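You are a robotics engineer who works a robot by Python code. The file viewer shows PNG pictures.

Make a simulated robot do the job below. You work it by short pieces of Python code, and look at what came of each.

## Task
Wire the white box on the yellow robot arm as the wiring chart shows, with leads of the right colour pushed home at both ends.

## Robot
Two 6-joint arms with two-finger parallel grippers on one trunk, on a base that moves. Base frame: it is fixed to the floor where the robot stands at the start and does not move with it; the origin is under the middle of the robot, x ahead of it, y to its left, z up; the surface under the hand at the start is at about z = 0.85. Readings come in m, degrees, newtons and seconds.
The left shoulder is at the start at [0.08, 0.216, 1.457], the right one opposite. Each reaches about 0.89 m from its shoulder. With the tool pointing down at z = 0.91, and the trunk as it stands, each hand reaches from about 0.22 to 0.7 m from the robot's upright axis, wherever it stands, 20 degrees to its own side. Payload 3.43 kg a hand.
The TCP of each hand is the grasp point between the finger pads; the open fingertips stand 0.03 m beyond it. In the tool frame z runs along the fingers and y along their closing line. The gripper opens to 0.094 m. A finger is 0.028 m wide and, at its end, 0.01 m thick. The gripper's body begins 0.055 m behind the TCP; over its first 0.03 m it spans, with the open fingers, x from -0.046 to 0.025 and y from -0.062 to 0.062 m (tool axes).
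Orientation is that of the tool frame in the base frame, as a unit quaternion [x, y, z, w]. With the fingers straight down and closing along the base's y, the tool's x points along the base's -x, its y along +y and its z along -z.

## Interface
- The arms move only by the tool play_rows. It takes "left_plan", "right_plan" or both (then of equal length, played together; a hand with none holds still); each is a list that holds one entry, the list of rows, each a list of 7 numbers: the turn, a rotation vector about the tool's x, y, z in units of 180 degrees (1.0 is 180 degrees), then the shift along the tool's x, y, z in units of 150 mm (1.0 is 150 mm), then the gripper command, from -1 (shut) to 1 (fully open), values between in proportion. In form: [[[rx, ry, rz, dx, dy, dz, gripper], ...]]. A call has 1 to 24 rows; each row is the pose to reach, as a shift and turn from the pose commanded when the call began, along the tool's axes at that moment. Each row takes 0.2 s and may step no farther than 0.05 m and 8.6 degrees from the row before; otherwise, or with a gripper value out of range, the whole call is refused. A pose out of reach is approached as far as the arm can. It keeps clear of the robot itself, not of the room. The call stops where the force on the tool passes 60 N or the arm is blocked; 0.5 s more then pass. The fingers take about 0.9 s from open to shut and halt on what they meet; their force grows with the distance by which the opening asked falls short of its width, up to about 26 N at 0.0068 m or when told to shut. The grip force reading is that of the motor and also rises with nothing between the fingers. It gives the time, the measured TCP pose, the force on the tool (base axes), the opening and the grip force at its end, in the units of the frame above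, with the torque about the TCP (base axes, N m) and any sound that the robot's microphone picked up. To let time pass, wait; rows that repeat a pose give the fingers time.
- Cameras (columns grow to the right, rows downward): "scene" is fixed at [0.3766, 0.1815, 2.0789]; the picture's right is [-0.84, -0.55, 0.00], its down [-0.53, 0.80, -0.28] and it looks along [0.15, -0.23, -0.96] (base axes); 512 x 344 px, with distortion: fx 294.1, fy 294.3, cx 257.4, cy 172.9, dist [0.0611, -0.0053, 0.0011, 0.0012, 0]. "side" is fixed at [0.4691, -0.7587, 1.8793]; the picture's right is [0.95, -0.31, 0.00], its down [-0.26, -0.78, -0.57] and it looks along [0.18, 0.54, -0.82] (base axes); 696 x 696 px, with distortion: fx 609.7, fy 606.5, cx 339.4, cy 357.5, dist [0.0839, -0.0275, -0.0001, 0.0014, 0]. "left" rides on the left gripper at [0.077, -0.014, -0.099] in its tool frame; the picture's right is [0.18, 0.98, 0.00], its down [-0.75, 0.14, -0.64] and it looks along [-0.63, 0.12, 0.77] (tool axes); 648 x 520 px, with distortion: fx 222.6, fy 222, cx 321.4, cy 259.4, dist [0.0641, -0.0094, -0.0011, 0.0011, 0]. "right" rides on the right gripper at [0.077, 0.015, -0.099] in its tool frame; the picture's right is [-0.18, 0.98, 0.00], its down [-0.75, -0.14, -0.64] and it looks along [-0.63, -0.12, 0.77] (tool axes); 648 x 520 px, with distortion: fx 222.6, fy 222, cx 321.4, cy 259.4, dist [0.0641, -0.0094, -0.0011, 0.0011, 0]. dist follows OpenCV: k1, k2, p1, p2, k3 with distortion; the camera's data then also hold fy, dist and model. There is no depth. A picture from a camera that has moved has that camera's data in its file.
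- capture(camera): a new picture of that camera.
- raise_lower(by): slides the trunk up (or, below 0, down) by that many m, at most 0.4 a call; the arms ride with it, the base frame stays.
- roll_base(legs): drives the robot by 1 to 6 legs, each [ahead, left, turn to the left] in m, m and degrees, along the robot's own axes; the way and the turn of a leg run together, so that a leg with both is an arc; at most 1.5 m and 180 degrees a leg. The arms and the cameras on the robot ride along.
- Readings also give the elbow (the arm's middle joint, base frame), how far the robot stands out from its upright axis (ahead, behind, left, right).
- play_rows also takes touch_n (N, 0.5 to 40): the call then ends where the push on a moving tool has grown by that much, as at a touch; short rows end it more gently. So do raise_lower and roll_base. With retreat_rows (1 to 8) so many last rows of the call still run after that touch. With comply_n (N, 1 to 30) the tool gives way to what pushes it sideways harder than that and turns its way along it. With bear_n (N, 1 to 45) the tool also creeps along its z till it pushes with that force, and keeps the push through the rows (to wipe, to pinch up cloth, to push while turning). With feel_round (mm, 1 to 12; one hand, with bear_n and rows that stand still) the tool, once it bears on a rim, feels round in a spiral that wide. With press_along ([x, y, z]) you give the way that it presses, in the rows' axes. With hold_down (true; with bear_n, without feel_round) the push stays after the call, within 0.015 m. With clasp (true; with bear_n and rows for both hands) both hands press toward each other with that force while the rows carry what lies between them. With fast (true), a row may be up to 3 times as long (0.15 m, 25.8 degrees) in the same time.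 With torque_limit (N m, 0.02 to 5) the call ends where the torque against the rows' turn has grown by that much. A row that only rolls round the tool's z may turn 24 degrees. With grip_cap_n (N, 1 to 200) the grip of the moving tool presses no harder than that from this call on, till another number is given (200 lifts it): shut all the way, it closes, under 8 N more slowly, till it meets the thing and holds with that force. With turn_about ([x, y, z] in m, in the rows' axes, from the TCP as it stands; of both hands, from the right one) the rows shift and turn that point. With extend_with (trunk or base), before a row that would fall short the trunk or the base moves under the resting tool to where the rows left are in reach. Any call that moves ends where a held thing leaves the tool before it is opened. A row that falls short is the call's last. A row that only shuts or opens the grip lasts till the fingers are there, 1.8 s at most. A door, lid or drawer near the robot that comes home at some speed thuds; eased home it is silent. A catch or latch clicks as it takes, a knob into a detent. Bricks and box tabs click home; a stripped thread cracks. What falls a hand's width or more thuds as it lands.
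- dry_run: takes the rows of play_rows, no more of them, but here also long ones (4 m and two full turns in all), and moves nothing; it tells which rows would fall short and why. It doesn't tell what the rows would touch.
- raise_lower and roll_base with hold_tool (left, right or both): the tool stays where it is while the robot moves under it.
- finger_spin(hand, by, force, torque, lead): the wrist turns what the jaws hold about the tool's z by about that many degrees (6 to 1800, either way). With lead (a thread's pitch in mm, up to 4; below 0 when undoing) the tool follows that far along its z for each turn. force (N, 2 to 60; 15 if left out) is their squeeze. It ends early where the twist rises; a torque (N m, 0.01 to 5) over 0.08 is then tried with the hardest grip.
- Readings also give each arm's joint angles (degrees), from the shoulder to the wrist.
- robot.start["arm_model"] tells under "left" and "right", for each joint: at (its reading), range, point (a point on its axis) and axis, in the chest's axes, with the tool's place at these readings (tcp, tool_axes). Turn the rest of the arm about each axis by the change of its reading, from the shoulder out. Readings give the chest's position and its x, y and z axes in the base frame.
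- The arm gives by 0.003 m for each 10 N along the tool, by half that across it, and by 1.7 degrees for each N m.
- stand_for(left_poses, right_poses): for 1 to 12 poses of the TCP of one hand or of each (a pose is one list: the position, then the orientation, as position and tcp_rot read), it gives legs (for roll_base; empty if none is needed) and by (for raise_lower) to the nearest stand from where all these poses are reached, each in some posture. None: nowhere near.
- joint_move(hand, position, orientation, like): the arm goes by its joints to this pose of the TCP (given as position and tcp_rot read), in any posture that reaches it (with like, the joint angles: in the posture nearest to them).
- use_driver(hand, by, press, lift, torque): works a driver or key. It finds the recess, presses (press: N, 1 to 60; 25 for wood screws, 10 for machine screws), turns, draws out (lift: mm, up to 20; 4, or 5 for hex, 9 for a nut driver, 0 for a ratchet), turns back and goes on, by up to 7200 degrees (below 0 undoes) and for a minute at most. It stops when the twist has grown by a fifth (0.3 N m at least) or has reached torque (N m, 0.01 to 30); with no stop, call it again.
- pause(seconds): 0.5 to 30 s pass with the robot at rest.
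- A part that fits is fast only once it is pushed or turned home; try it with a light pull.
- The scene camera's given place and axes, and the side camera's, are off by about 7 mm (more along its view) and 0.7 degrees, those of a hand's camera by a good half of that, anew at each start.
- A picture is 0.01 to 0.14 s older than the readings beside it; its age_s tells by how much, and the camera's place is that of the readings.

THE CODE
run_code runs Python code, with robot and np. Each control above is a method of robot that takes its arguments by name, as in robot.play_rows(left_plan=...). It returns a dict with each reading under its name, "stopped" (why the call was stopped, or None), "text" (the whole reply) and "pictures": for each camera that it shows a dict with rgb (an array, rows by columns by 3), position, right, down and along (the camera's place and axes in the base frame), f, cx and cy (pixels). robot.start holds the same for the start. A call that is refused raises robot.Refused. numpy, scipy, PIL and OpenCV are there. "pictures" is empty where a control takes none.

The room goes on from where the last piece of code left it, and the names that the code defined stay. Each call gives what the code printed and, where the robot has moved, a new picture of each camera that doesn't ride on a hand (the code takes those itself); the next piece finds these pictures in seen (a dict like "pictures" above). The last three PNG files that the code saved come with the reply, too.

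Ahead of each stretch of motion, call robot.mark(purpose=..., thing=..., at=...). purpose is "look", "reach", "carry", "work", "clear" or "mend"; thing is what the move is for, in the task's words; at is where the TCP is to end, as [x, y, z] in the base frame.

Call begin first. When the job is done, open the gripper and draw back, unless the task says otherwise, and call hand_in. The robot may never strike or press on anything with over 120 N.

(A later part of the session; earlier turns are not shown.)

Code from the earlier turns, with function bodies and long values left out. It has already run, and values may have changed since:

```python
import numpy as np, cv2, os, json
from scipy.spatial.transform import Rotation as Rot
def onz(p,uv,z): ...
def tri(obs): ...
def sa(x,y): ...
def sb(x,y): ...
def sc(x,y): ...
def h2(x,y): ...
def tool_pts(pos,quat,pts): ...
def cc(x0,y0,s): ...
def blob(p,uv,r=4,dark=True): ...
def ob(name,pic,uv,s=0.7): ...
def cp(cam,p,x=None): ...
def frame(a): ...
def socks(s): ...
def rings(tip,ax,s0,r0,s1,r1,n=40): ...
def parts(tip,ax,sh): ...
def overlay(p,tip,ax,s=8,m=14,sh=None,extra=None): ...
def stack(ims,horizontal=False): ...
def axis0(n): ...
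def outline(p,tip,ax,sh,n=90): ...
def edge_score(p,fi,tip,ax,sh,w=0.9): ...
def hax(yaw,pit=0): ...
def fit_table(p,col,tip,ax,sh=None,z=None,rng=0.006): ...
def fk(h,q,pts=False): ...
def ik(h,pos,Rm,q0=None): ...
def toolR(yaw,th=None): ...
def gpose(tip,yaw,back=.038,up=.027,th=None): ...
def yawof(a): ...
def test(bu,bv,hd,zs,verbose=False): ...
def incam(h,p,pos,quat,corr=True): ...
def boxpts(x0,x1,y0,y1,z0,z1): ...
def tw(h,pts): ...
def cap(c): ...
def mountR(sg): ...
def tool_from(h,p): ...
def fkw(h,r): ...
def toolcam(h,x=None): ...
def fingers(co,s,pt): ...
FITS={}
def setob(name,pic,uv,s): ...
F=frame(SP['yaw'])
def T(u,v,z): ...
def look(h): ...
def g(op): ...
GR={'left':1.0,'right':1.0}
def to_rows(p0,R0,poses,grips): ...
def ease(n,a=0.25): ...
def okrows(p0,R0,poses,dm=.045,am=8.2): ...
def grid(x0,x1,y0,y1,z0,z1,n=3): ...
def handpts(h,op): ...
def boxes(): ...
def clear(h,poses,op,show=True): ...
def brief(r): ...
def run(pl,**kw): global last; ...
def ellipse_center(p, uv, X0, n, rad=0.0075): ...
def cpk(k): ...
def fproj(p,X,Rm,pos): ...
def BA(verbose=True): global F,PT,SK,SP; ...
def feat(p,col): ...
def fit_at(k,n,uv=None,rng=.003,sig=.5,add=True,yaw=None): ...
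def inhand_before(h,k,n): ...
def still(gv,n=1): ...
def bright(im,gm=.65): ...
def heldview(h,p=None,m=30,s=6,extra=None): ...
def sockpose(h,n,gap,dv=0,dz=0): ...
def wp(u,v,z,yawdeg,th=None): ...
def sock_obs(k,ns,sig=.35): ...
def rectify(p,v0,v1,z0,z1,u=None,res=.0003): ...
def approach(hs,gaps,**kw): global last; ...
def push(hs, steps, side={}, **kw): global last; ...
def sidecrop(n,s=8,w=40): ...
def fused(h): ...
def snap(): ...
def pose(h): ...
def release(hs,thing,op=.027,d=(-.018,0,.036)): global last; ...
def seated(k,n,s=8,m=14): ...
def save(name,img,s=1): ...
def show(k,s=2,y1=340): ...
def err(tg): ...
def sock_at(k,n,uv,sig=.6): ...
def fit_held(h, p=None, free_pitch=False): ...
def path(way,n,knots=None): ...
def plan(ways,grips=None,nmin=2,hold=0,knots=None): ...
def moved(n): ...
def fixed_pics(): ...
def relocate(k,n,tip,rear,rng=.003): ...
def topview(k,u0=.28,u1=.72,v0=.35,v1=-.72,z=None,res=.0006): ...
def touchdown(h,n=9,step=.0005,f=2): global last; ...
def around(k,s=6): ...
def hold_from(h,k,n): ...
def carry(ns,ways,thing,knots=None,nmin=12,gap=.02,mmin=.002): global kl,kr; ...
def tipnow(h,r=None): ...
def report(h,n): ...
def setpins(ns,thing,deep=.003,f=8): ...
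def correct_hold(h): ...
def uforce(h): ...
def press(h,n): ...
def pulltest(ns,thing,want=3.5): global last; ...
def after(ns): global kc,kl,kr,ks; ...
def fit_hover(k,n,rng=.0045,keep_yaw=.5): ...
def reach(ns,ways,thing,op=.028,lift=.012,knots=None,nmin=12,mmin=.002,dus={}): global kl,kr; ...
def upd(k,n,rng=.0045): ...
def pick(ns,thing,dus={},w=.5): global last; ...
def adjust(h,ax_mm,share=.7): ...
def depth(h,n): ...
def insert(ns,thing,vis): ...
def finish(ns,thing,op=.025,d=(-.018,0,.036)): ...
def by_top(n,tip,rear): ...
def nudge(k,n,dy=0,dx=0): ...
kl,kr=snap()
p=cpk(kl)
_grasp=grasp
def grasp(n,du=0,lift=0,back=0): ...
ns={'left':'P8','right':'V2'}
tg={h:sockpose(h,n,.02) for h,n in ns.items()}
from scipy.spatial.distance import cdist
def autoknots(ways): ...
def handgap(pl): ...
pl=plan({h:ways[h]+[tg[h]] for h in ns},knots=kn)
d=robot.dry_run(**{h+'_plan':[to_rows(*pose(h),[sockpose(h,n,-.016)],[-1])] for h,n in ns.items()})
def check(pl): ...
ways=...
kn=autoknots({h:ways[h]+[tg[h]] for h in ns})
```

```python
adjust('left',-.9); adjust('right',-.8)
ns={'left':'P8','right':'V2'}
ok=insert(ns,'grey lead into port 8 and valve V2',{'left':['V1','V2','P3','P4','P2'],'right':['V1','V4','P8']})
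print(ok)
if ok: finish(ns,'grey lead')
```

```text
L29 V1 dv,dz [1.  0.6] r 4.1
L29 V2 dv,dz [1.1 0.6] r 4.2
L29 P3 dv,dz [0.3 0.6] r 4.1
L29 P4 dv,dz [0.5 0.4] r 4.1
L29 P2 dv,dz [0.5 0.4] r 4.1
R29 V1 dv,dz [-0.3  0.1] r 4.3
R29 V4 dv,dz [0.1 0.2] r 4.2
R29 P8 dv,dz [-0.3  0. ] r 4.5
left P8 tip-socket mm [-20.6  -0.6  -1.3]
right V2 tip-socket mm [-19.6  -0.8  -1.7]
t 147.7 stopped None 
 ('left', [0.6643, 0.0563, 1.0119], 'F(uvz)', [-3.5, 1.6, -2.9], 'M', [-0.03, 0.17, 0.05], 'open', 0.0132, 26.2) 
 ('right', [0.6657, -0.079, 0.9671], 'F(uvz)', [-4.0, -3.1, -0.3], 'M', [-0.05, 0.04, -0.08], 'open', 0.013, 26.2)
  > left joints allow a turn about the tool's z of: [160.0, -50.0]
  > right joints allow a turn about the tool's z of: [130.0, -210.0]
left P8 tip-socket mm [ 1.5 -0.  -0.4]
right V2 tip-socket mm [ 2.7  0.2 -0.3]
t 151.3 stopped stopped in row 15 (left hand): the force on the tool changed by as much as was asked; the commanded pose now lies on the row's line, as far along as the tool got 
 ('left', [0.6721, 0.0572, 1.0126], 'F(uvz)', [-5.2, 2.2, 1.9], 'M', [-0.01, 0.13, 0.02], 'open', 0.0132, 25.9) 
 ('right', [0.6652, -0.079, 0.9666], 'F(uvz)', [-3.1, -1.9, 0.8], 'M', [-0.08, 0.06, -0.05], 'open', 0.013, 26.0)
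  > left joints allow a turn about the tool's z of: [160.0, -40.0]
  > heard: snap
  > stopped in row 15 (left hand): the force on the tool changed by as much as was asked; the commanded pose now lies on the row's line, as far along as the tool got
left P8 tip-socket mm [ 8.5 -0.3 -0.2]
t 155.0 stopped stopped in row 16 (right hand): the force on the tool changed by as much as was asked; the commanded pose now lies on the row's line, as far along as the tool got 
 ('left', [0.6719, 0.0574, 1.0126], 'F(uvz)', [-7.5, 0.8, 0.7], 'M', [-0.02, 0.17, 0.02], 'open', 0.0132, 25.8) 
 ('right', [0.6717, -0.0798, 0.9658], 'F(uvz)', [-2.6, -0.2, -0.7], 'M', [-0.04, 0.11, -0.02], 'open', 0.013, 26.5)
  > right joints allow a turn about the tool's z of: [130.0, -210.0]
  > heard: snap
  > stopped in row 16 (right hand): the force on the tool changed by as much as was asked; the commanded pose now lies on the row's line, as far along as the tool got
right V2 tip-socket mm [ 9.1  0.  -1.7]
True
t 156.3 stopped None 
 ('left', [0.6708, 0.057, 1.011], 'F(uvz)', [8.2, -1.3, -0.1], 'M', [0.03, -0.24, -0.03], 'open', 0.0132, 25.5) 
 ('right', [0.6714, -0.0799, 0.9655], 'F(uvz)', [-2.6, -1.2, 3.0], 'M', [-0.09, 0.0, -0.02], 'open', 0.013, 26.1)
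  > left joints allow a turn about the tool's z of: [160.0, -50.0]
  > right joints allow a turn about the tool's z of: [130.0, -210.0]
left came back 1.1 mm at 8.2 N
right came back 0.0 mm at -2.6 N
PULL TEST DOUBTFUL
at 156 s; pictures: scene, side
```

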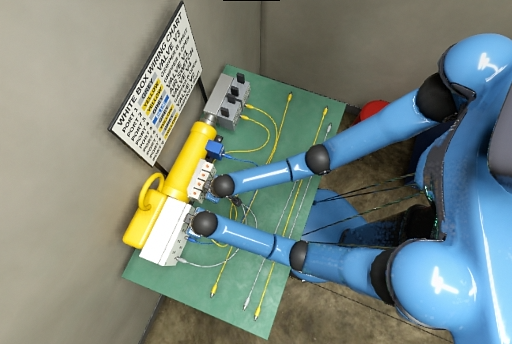

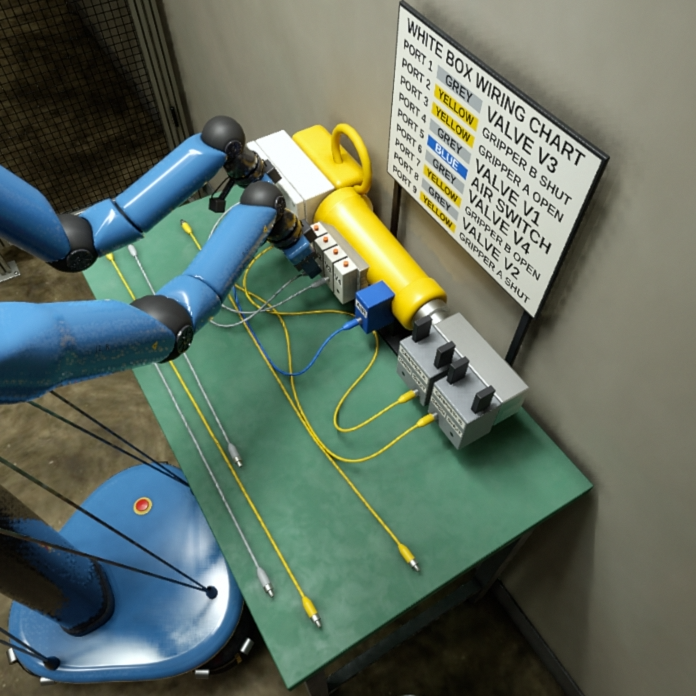

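```python
import inspect
out={}; u0=pose('right')[0]@F[0]
for h,d in(('left',-.002),('right',.0035)):
    p0,R0=pose(h); out[h+'_plan']=[to_rows(p0,R0,[(p0-F[0]*d*s,R0) for s in(.4,.75,1,1,1,1)],[GR[h]]*6)]
robot.mark(purpose='work',thing='grey lead, light pull',at=list(p0-F[0]*d))
last=robot.play_rows(**out); brief(last)
mv=(u0-pose('right')[0]@F[0])*1000; print('right came back',mv,uforce('right'))
if mv<2 and uforce('right')[0]>1.3:
    release(ns,'grey lead',.025); after(ns)
```

```text
t 157.6 stopped None 
 ('left', [0.6709, 0.057, 1.0109], 'F(uvz)', [1.8, -0.2, 4.2], 'M', [-0.01, -0.16, 0.0], 'open', 0.0132, 25.7) 
 ('right', [0.6712, -0.0798, 0.9653], 'F(uvz)', [7.6, -1.2, -1.1], 'M', [0.03, -0.12, -0.02], 'open', 0.013, 25.7)
  > left joints allow a turn about the tool's z of: [160.0, -50.0]
  > right joints allow a turn about the tool's z of: [130.0, -210.0]
right came back 0.1492014706472311 [ 7.6211 -1.2077 -1.1   ]
t 160.4 stopped None 
 ('left', [0.6511, 0.0552, 1.0454], 'F(uvz)', [-0.1, 0.5, -0.5], 'M', [-0.01, -0.02, -0.02], 'open', 0.0252, 0.0) 
 ('right', [0.6491, -0.0778, 1.0017], 'F(uvz)', [0.2, -0.7, 0.7], 'M', [0.0, 0.0, 0.01], 'open', 0.0251, 0.1)
  > left joints allow a turn about the tool's z of: [160.0, -50.0]
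  > right joints allow a turn about the tool's z of: [130.0, -200.0]
at 160 s; pictures: scene, side, a.png, b.png, c.png
```

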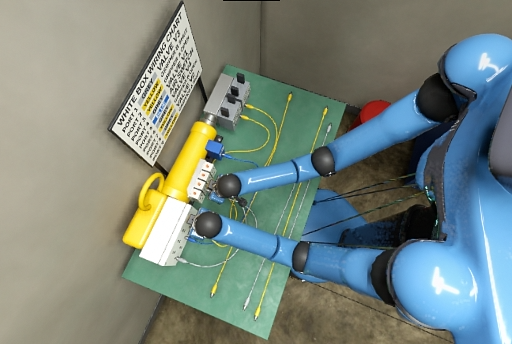

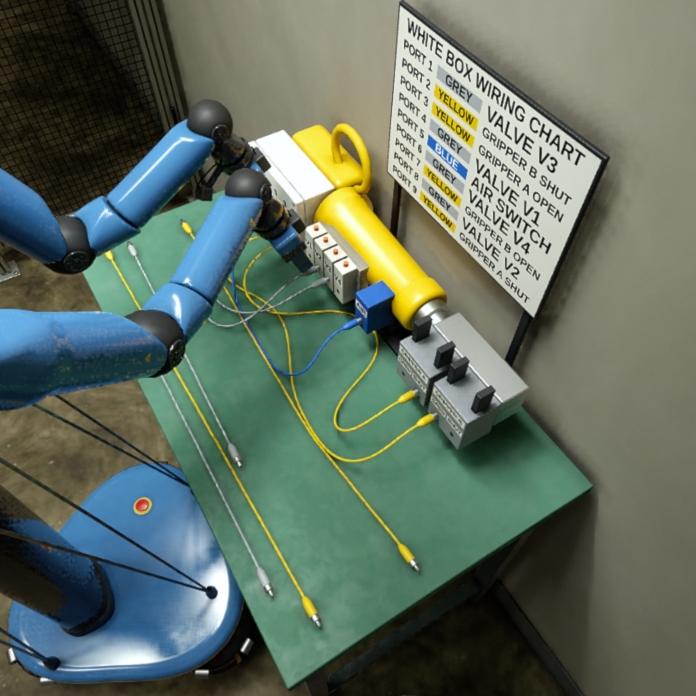

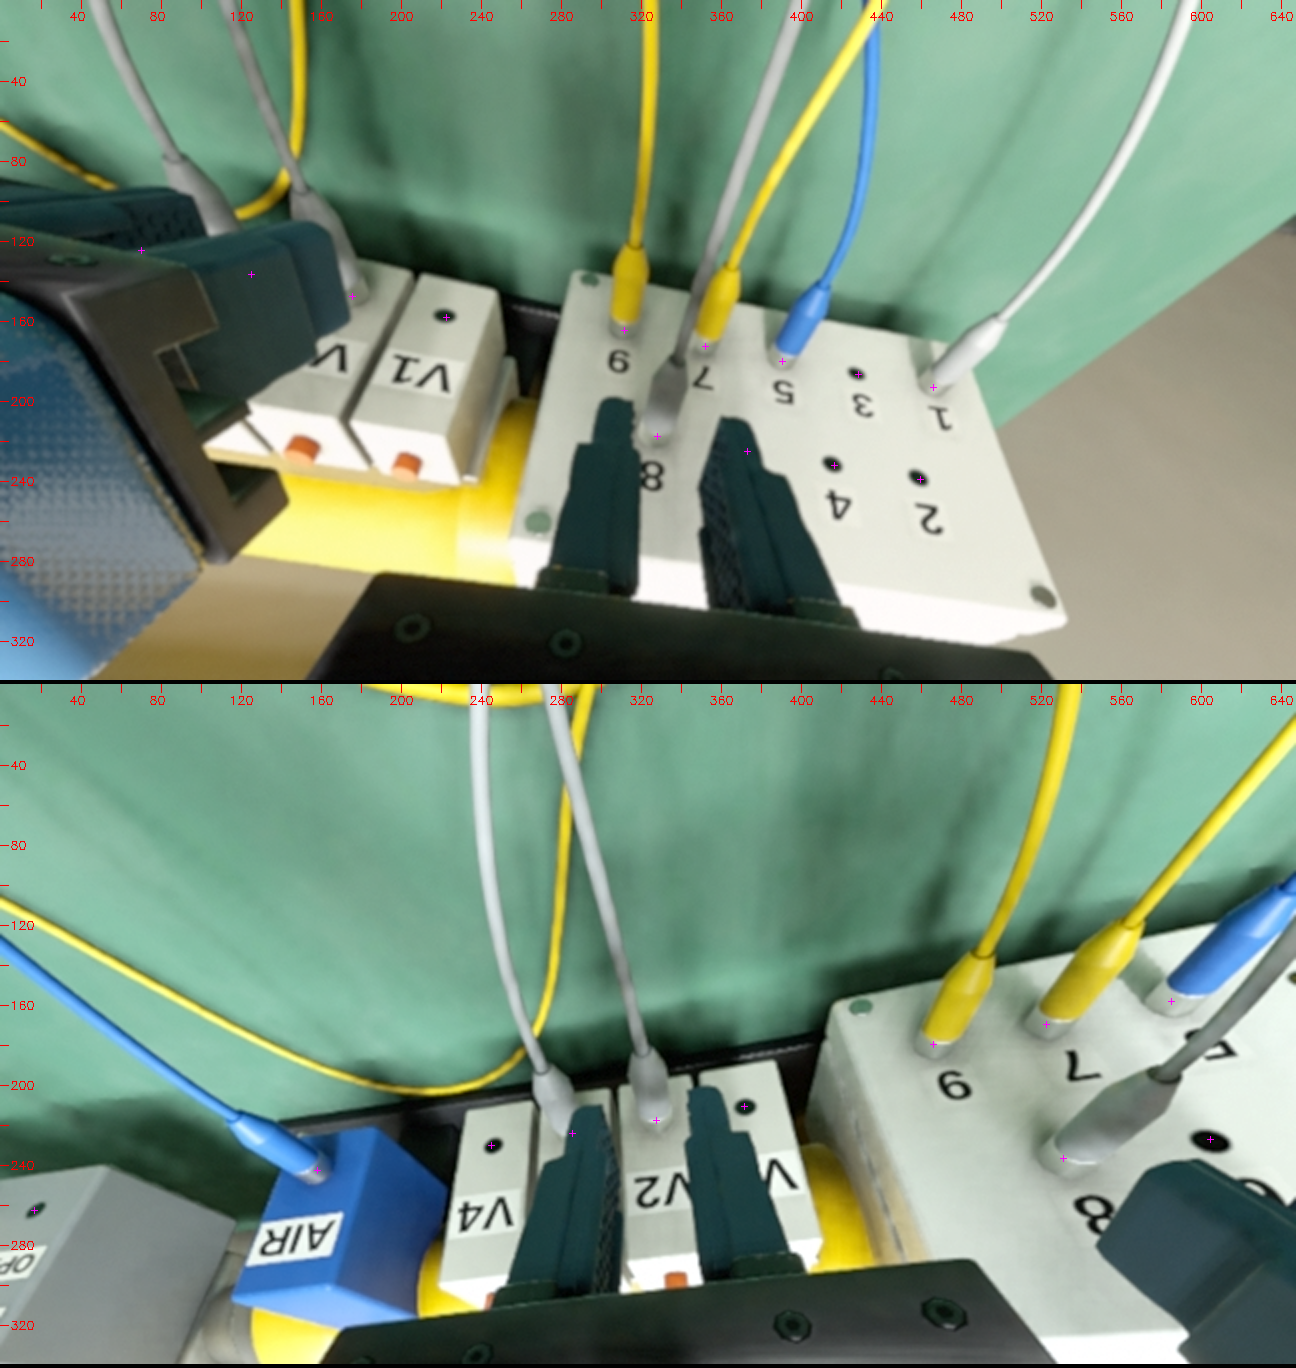

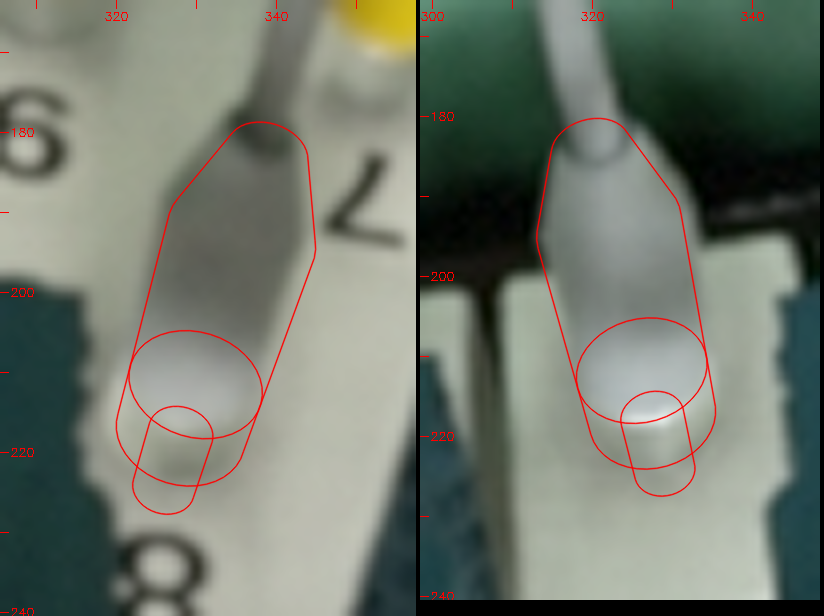

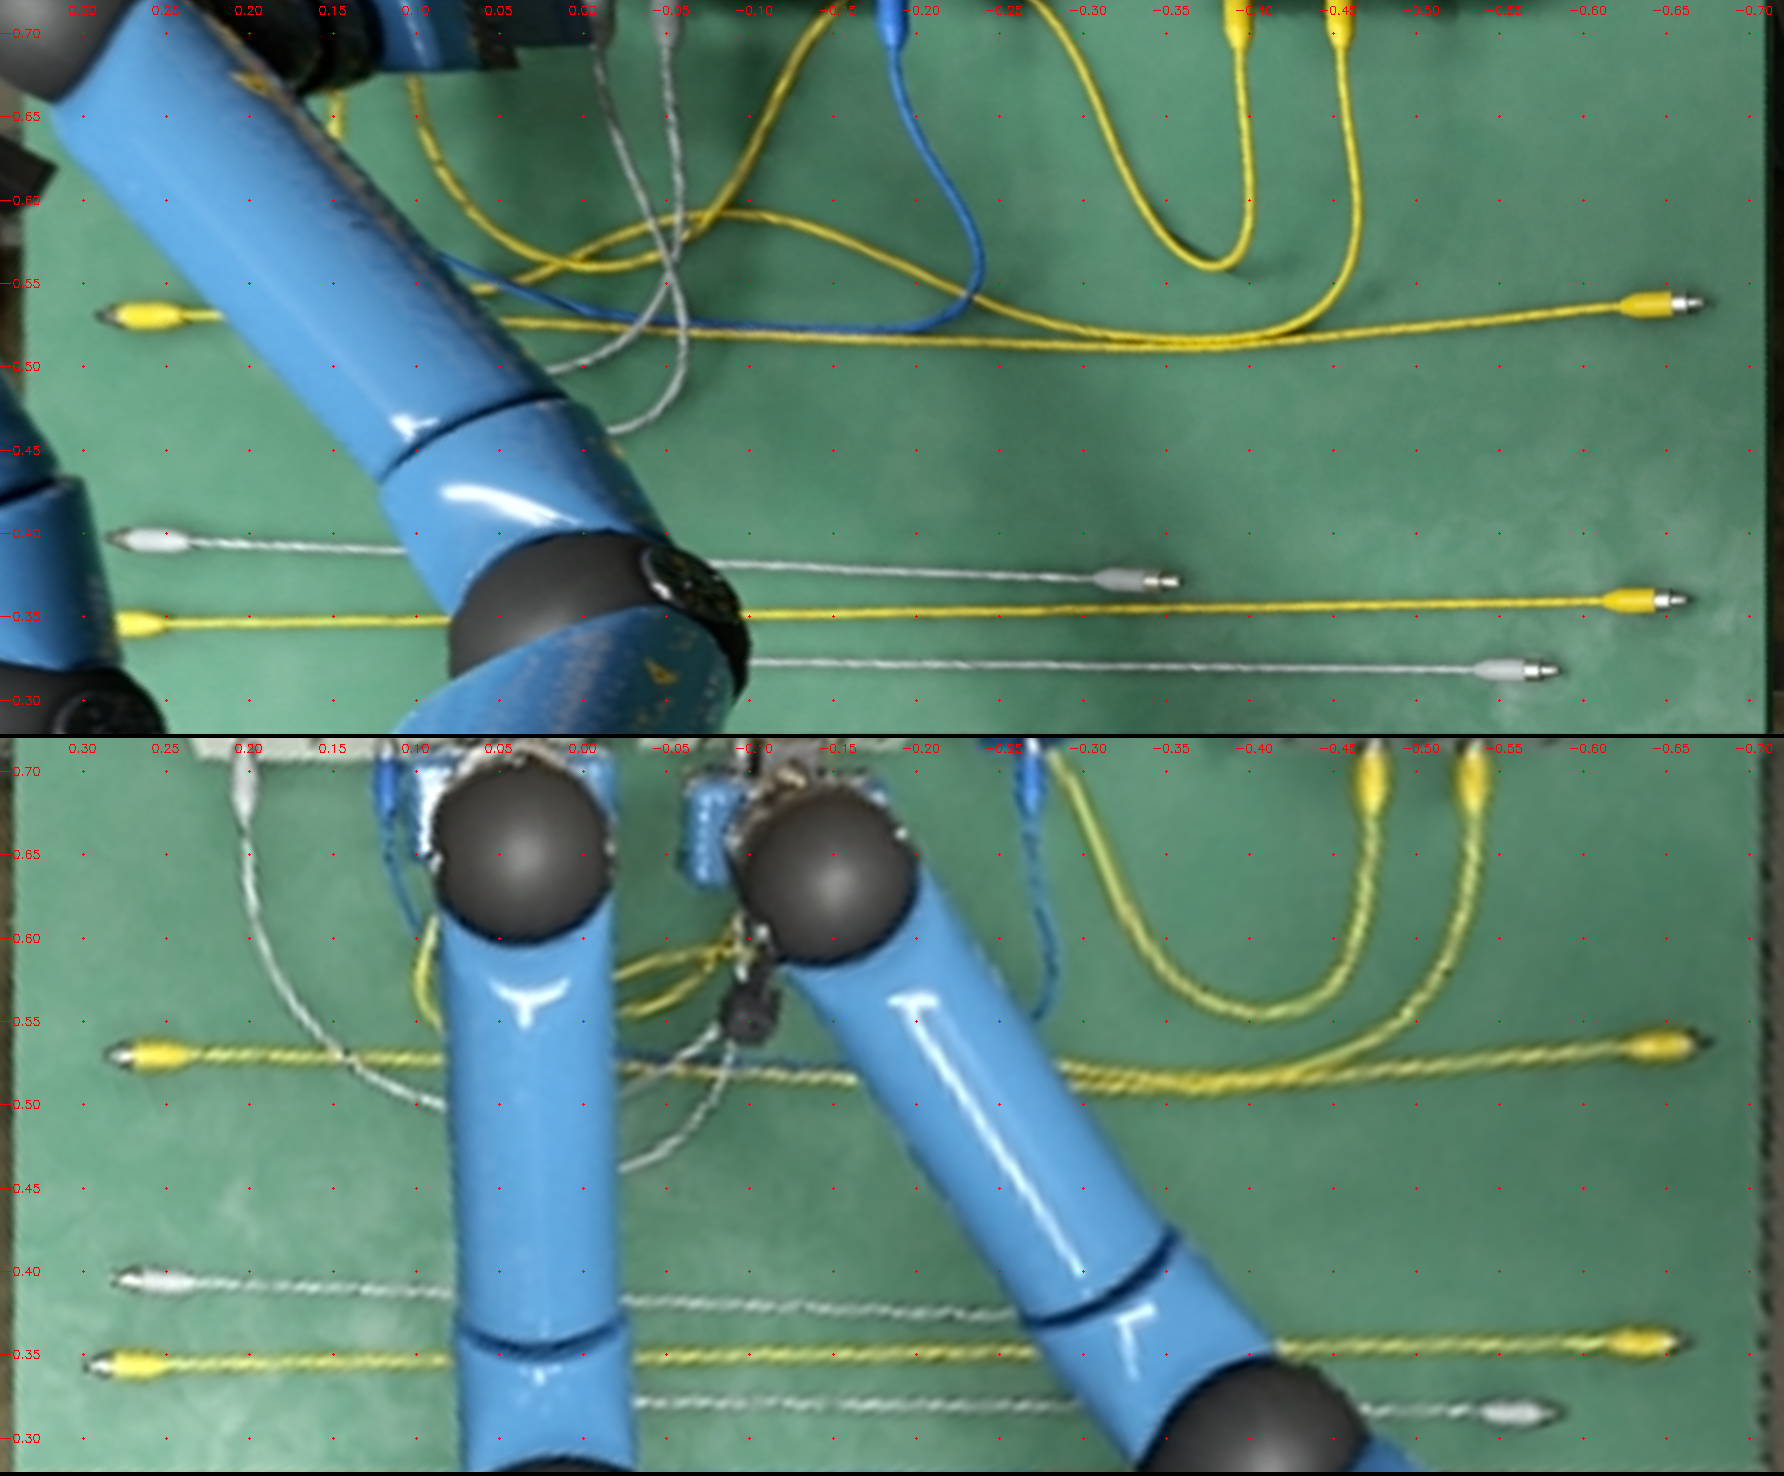

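```python
ns={'left':'Y4L','right':'Y4R'}
ways={'left':[wp(.53,.15,1.05,30),wp(.42,.23,1.0,65),grasp('Y4L',0,.055,.005)],'right':[wp(.54,-.28,1.02,-30),wp(.43,-.49,.995,-65),grasp('Y4R',0,.055,.005)]}
tg={h:grasp(n,0,.012) for h,n in ns.items()}
kn=autoknots({h:ways[h]+[tg[h]] for h in ns}); print(kn)
pl=plan({h:ways[h]+[tg[h]] for h in ns},{h:(g(.026),0,.5) for h in ns},knots=kn,nmin=20); print(check(pl))
```

```text
[np.float64(0.34256193445693933), np.float64(0.696757963944353), np.float64(0.9356781155475485), np.float64(1.0)]
left clear [(('finger', 'plugP8'), 24, 0), (('finger', 'box'), 26, 0), (('finger', 'valves'), 64, 0), (('body', 'box'), 73, 0)]
right clear [(('finger', 'plugV2'), 26, 0), (('finger', 'plugV3'), 27, 0), (('finger', 'valves'), 27, 0), (('body', 'box'), 64, 0)]
rows 22 dry: every row is in reach
hand gap 0.048 0 TCP dist [0.15, 0.201, 0.289, 0.381, 0.473, 0.565, 0.654, 0.735, 0.821, 0.875, 0.885]
0.02371035489267295
at 160 s; pictures: scene, side
```

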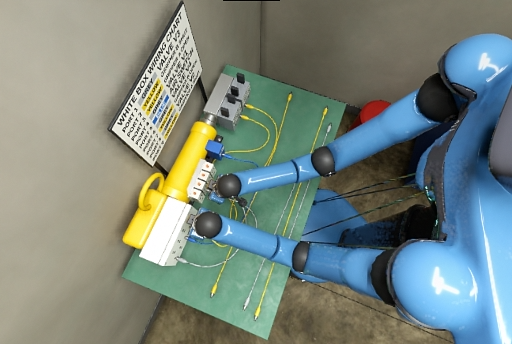

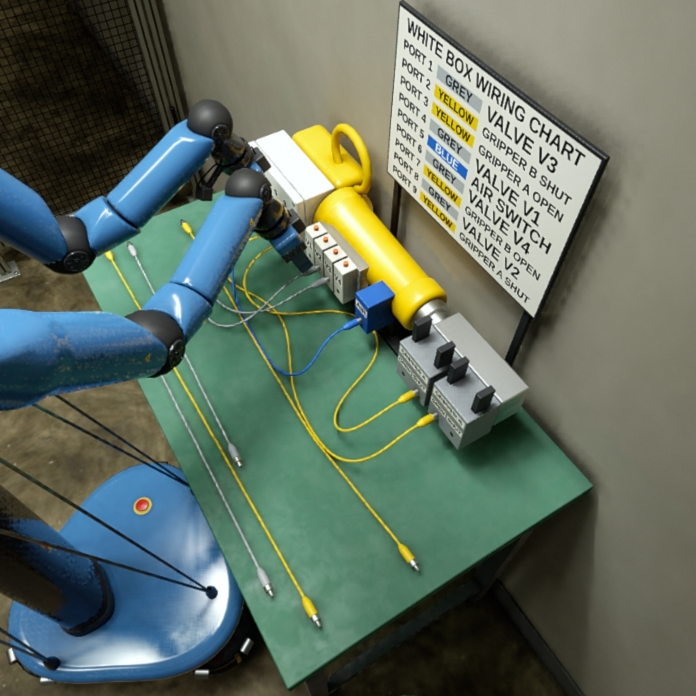

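```python
reach(ns,ways,'yellow lead for port 3',op=.026,knots=kn,nmin=22)
```

```text
left clear [(('finger', 'plugP8'), 24, 0), (('finger', 'box'), 26, 0), (('finger', 'valves'), 64, 0), (('body', 'box'), 73, 0)]
right clear [(('finger', 'plugV2'), 26, 0), (('finger', 'plugV3'), 27, 0), (('finger', 'valves'), 27, 0), (('body', 'box'), 64, 0)]
rows 22 dry: every row is in reach
hand gap 0.048 0 TCP dist [0.15, 0.201, 0.289, 0.381, 0.473, 0.565, 0.654, 0.735, 0.821, 0.875, 0.885]
t 165.2 stopped None 
 ('left', [0.3455, 0.2608, 0.8974], 'F(uvz)', [-0.7, 0.2, 0.3], 'M', [-0.03, 0.01, 0.0], 'open', 0.0252, 0.1) 
 ('right', [0.3548, -0.6276, 0.8958], 'F(uvz)', [-0.1, 0.0, 0.3], 'M', [0.03, 0.0, -0.01], 'open', 0.0251, 0.1)
  > left joints allow a turn about the tool's z of: [220.0, -110.0]
  > right joints allow a turn about the tool's z of: [110.0, -230.0]
left err mm [-0.5  1.4  2.1] deg [-0.23 -0.12 -0.13]
right err mm [-0.8 -1.4  0.5] deg [0.06 0.15 0.06]
L32 Y4L d [-0.4  1.8 -1.9] yaw 91.6 was 90.9 0.28
R32 Y4R d [1.1 2.  0. ] yaw -90.1 was -90.7 0.22
at 165 s; pictures: scene, side, a.png, b.png
```

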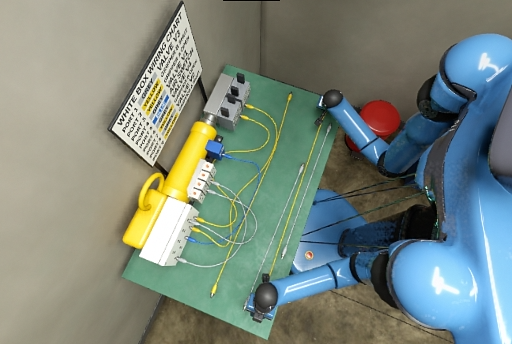

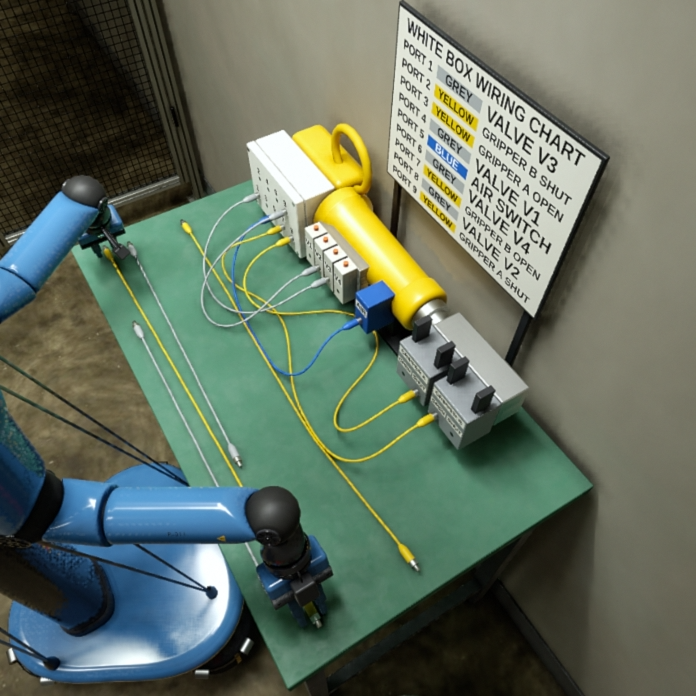

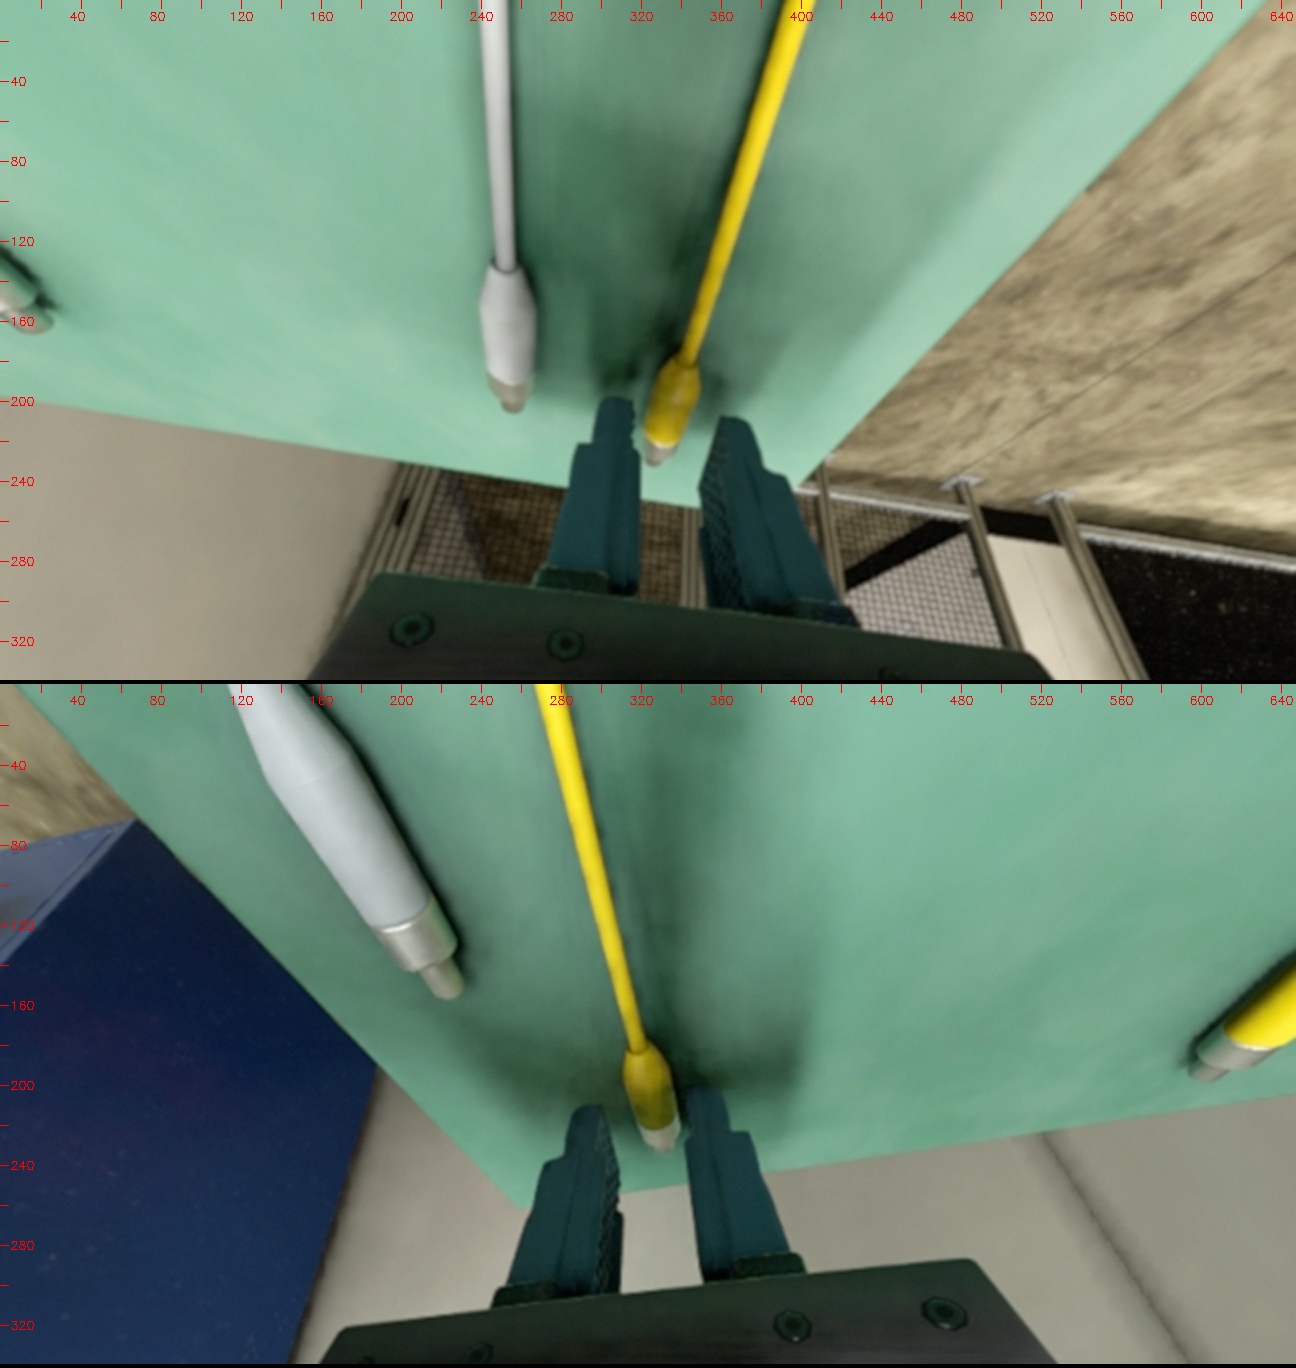

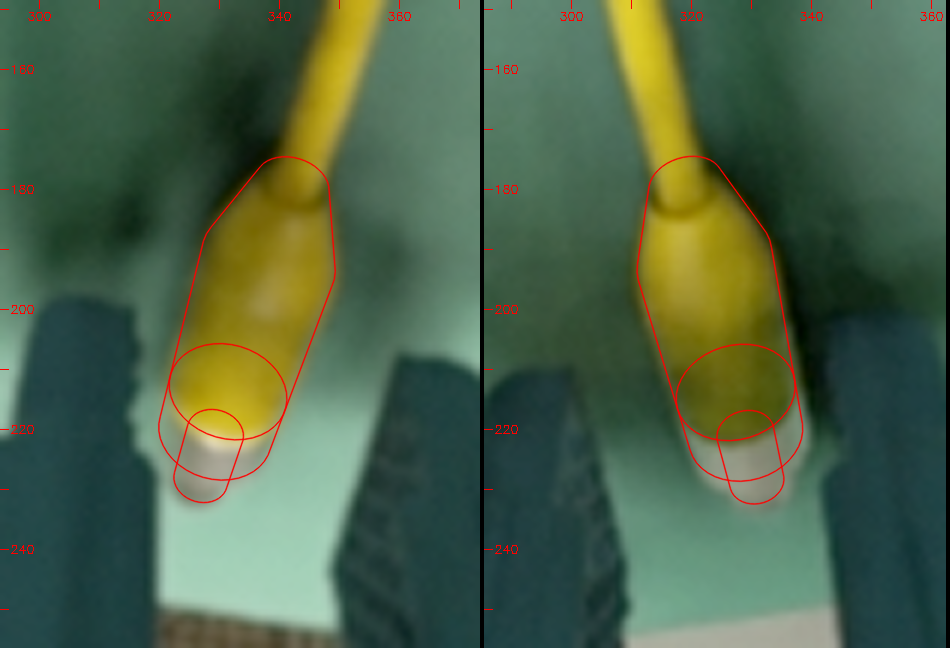

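```python
im=pick(ns,'yellow lead for port 3'); save('a.png',im)
ks,kc=fixed_pics(); save('c.png',stack([topview(ks),topview(kc)]))
```

```text
left clear [(('body', 'plugP1'), 264, 3), (('cam', 'plugP5'), 271, 3), (('cam', 'plugP7'), 274, 3), (('body', 'plugP5'), 277, 3)]
right clear [(('cam', 'plugBO'), 261, 3), (('body', 'plugBO'), 263, 3), (('cam', 'plugAS'), 265, 3), (('body', 'plugAS'), 281, 3)]
t 166.9 stopped None 
 ('left', [0.346, 0.2635, 0.8831], 'F(uvz)', [0.2, -0.3, 6.2], 'M', [-0.03, 0.0, -0.02], 'open', 0.0134, 26.2) 
 ('right', [0.3577, -0.6235, 0.8839], 'F(uvz)', [-1.2, 0.3, 4.4], 'M', [0.01, 0.07, -0.03], 'open', 0.0131, 25.9)
  > left joints allow a turn about the tool's z of: [220.0, -110.0]
  > right joints allow a turn about the tool's z of: [110.0, -230.0]
left z 0.8832 ahead by pose 35.1 below 25.8 picture axial -0.4 0.19 free [-0.4 -1. ]
right z 0.883 ahead by pose 36.8 below 25.7 picture axial 0.8 0.22 free [ 0.8 -2.5]
at 167 s; pictures: scene, side, a.png, c.png
```

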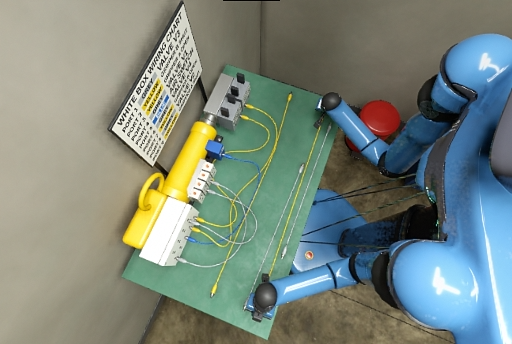

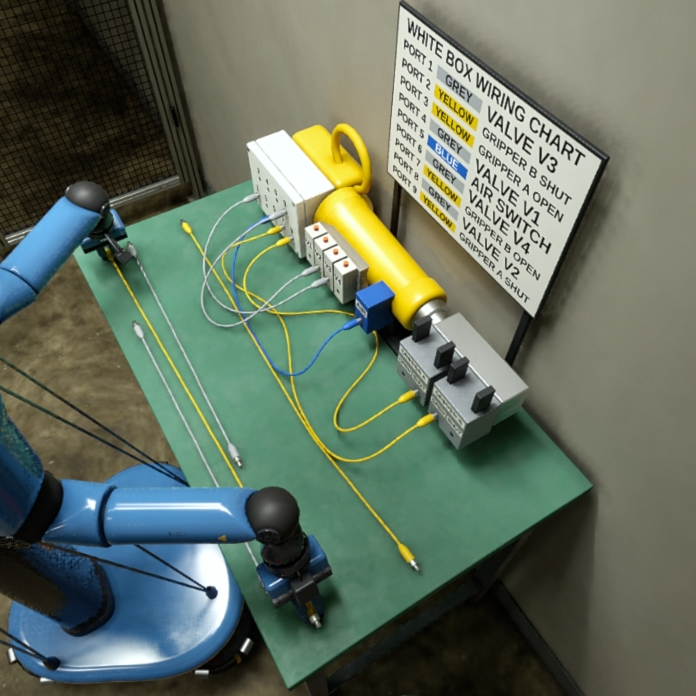

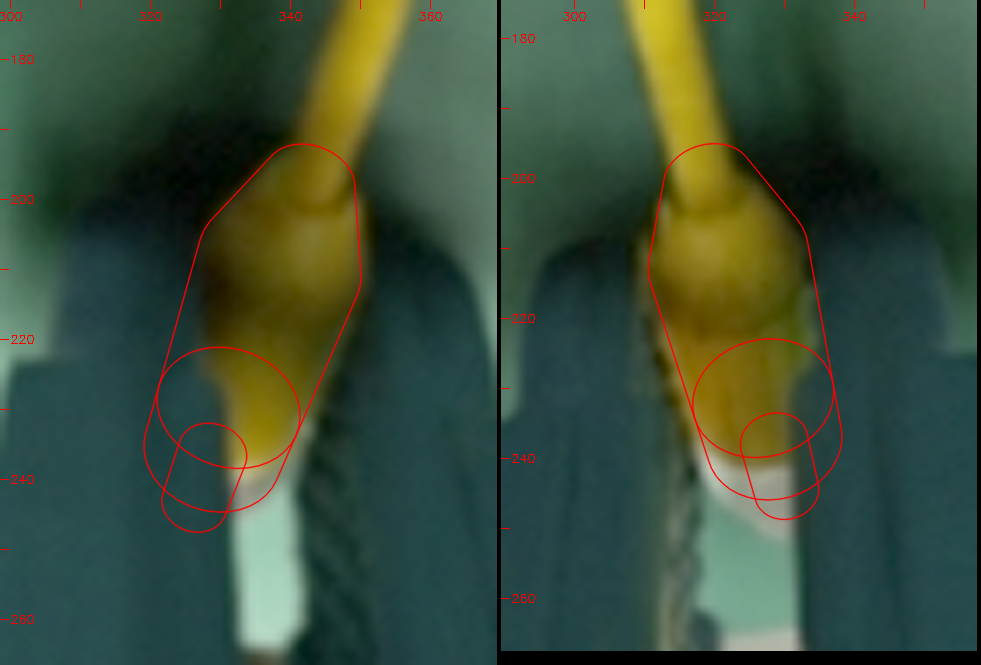

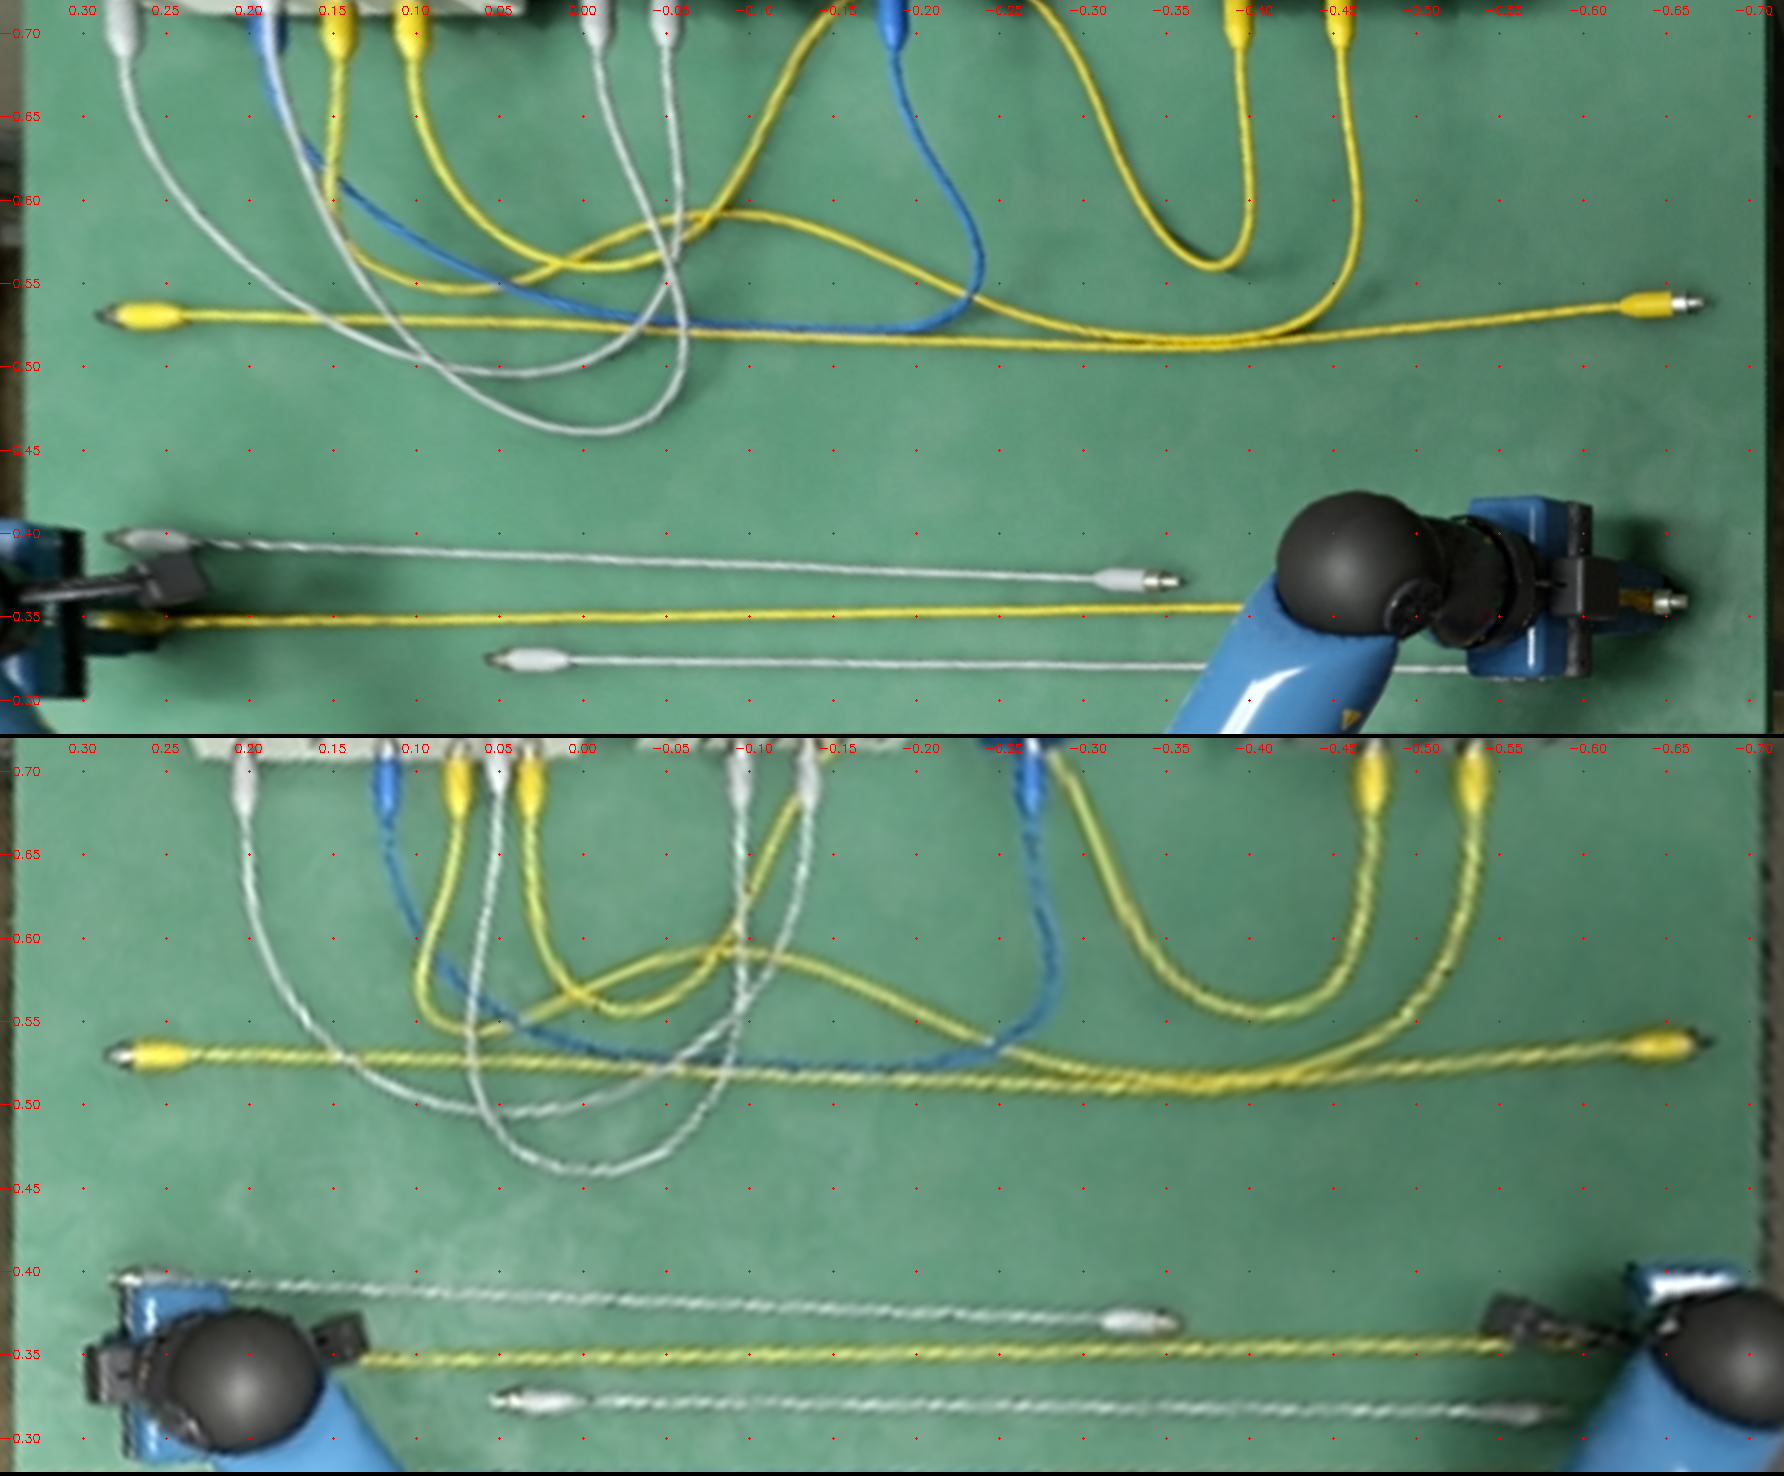

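```python
adjust('left',-.3); adjust('right',.7)
ns={'left':'P3','right':'AO'}
ways={'left':[wp(.352,.256,.95,89),wp(.43,.24,1.015,76),wp(.53,.195,1.02,36),wp(.605,.16,.985,5)],
      'right':[wp(.364,-.613,.95,-89),wp(.44,-.592,1.015,-76),wp(.53,-.475,1.025,-36),wp(.605,-.397,.995,-5)]}
tg={h:sockpose(h,n,.02) for h,n in ns.items()}
kn=autoknots({h:ways[h]+[tg[h]] for h in ns}); print(kn)
carry(ns,ways,'yellow lead to port 3 and GRIPPER A OPEN',knots=kn,nmin=23)
```

```text
[np.float64(0.11361368587433843), np.float64(0.28514356093656035), np.float64(0.6411548256159461), np.float64(0.9170635557424698), np.float64(1.0)]
left clear [(('finger', 'plugP1'), 16, 21), (('finger', 'plugP5'), 16, 22), (('finger', 'box'), 32, 22), (('body', 'box'), 43, 22)]
right clear [(('finger', 'plugAS'), 19, 21), (('finger', 'grips'), 32, 22), (('body', 'grips'), 54, 22), (('body', 'jaws'), 59, 22)]
rows 23 dry: every row is in reach
hand gap 0.438 16 TCP dist [0.885, 0.877, 0.861, 0.837, 0.801, 0.752, 0.699, 0.652, 0.605, 0.565, 0.548, 0.544]
t 172.1 stopped None 
 ('left', [0.6412, 0.1555, 0.9494], 'F(uvz)', [0.0, 0.5, -0.1], 'M', [0.02, -0.03, 0.0], 'open', 0.0134, 25.5) 
 ('right', [0.6426, -0.3873, 0.9647], 'F(uvz)', [-1.1, -0.6, 0.2], 'M', [0.0, 0.02, -0.01], 'open', 0.0131, 26.3)
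  > left joints allow a turn about the tool's z of: [150.0, -180.0]
  > right joints allow a turn about the tool's z of: [170.0, -170.0]
left err mm [-0.8 -1.3 -2.3] deg [ 0.04  0.12 -0.02]
right err mm [ 1.3 -0.5 -2.3] deg [ 0.24  0.17 -0.17]
left slip [1.6 0. ] [0.8 5. ]
right slip [1.4 0. ] [1.4 1.5]
at 172 s; pictures: scene, side, a.png, b.png
```

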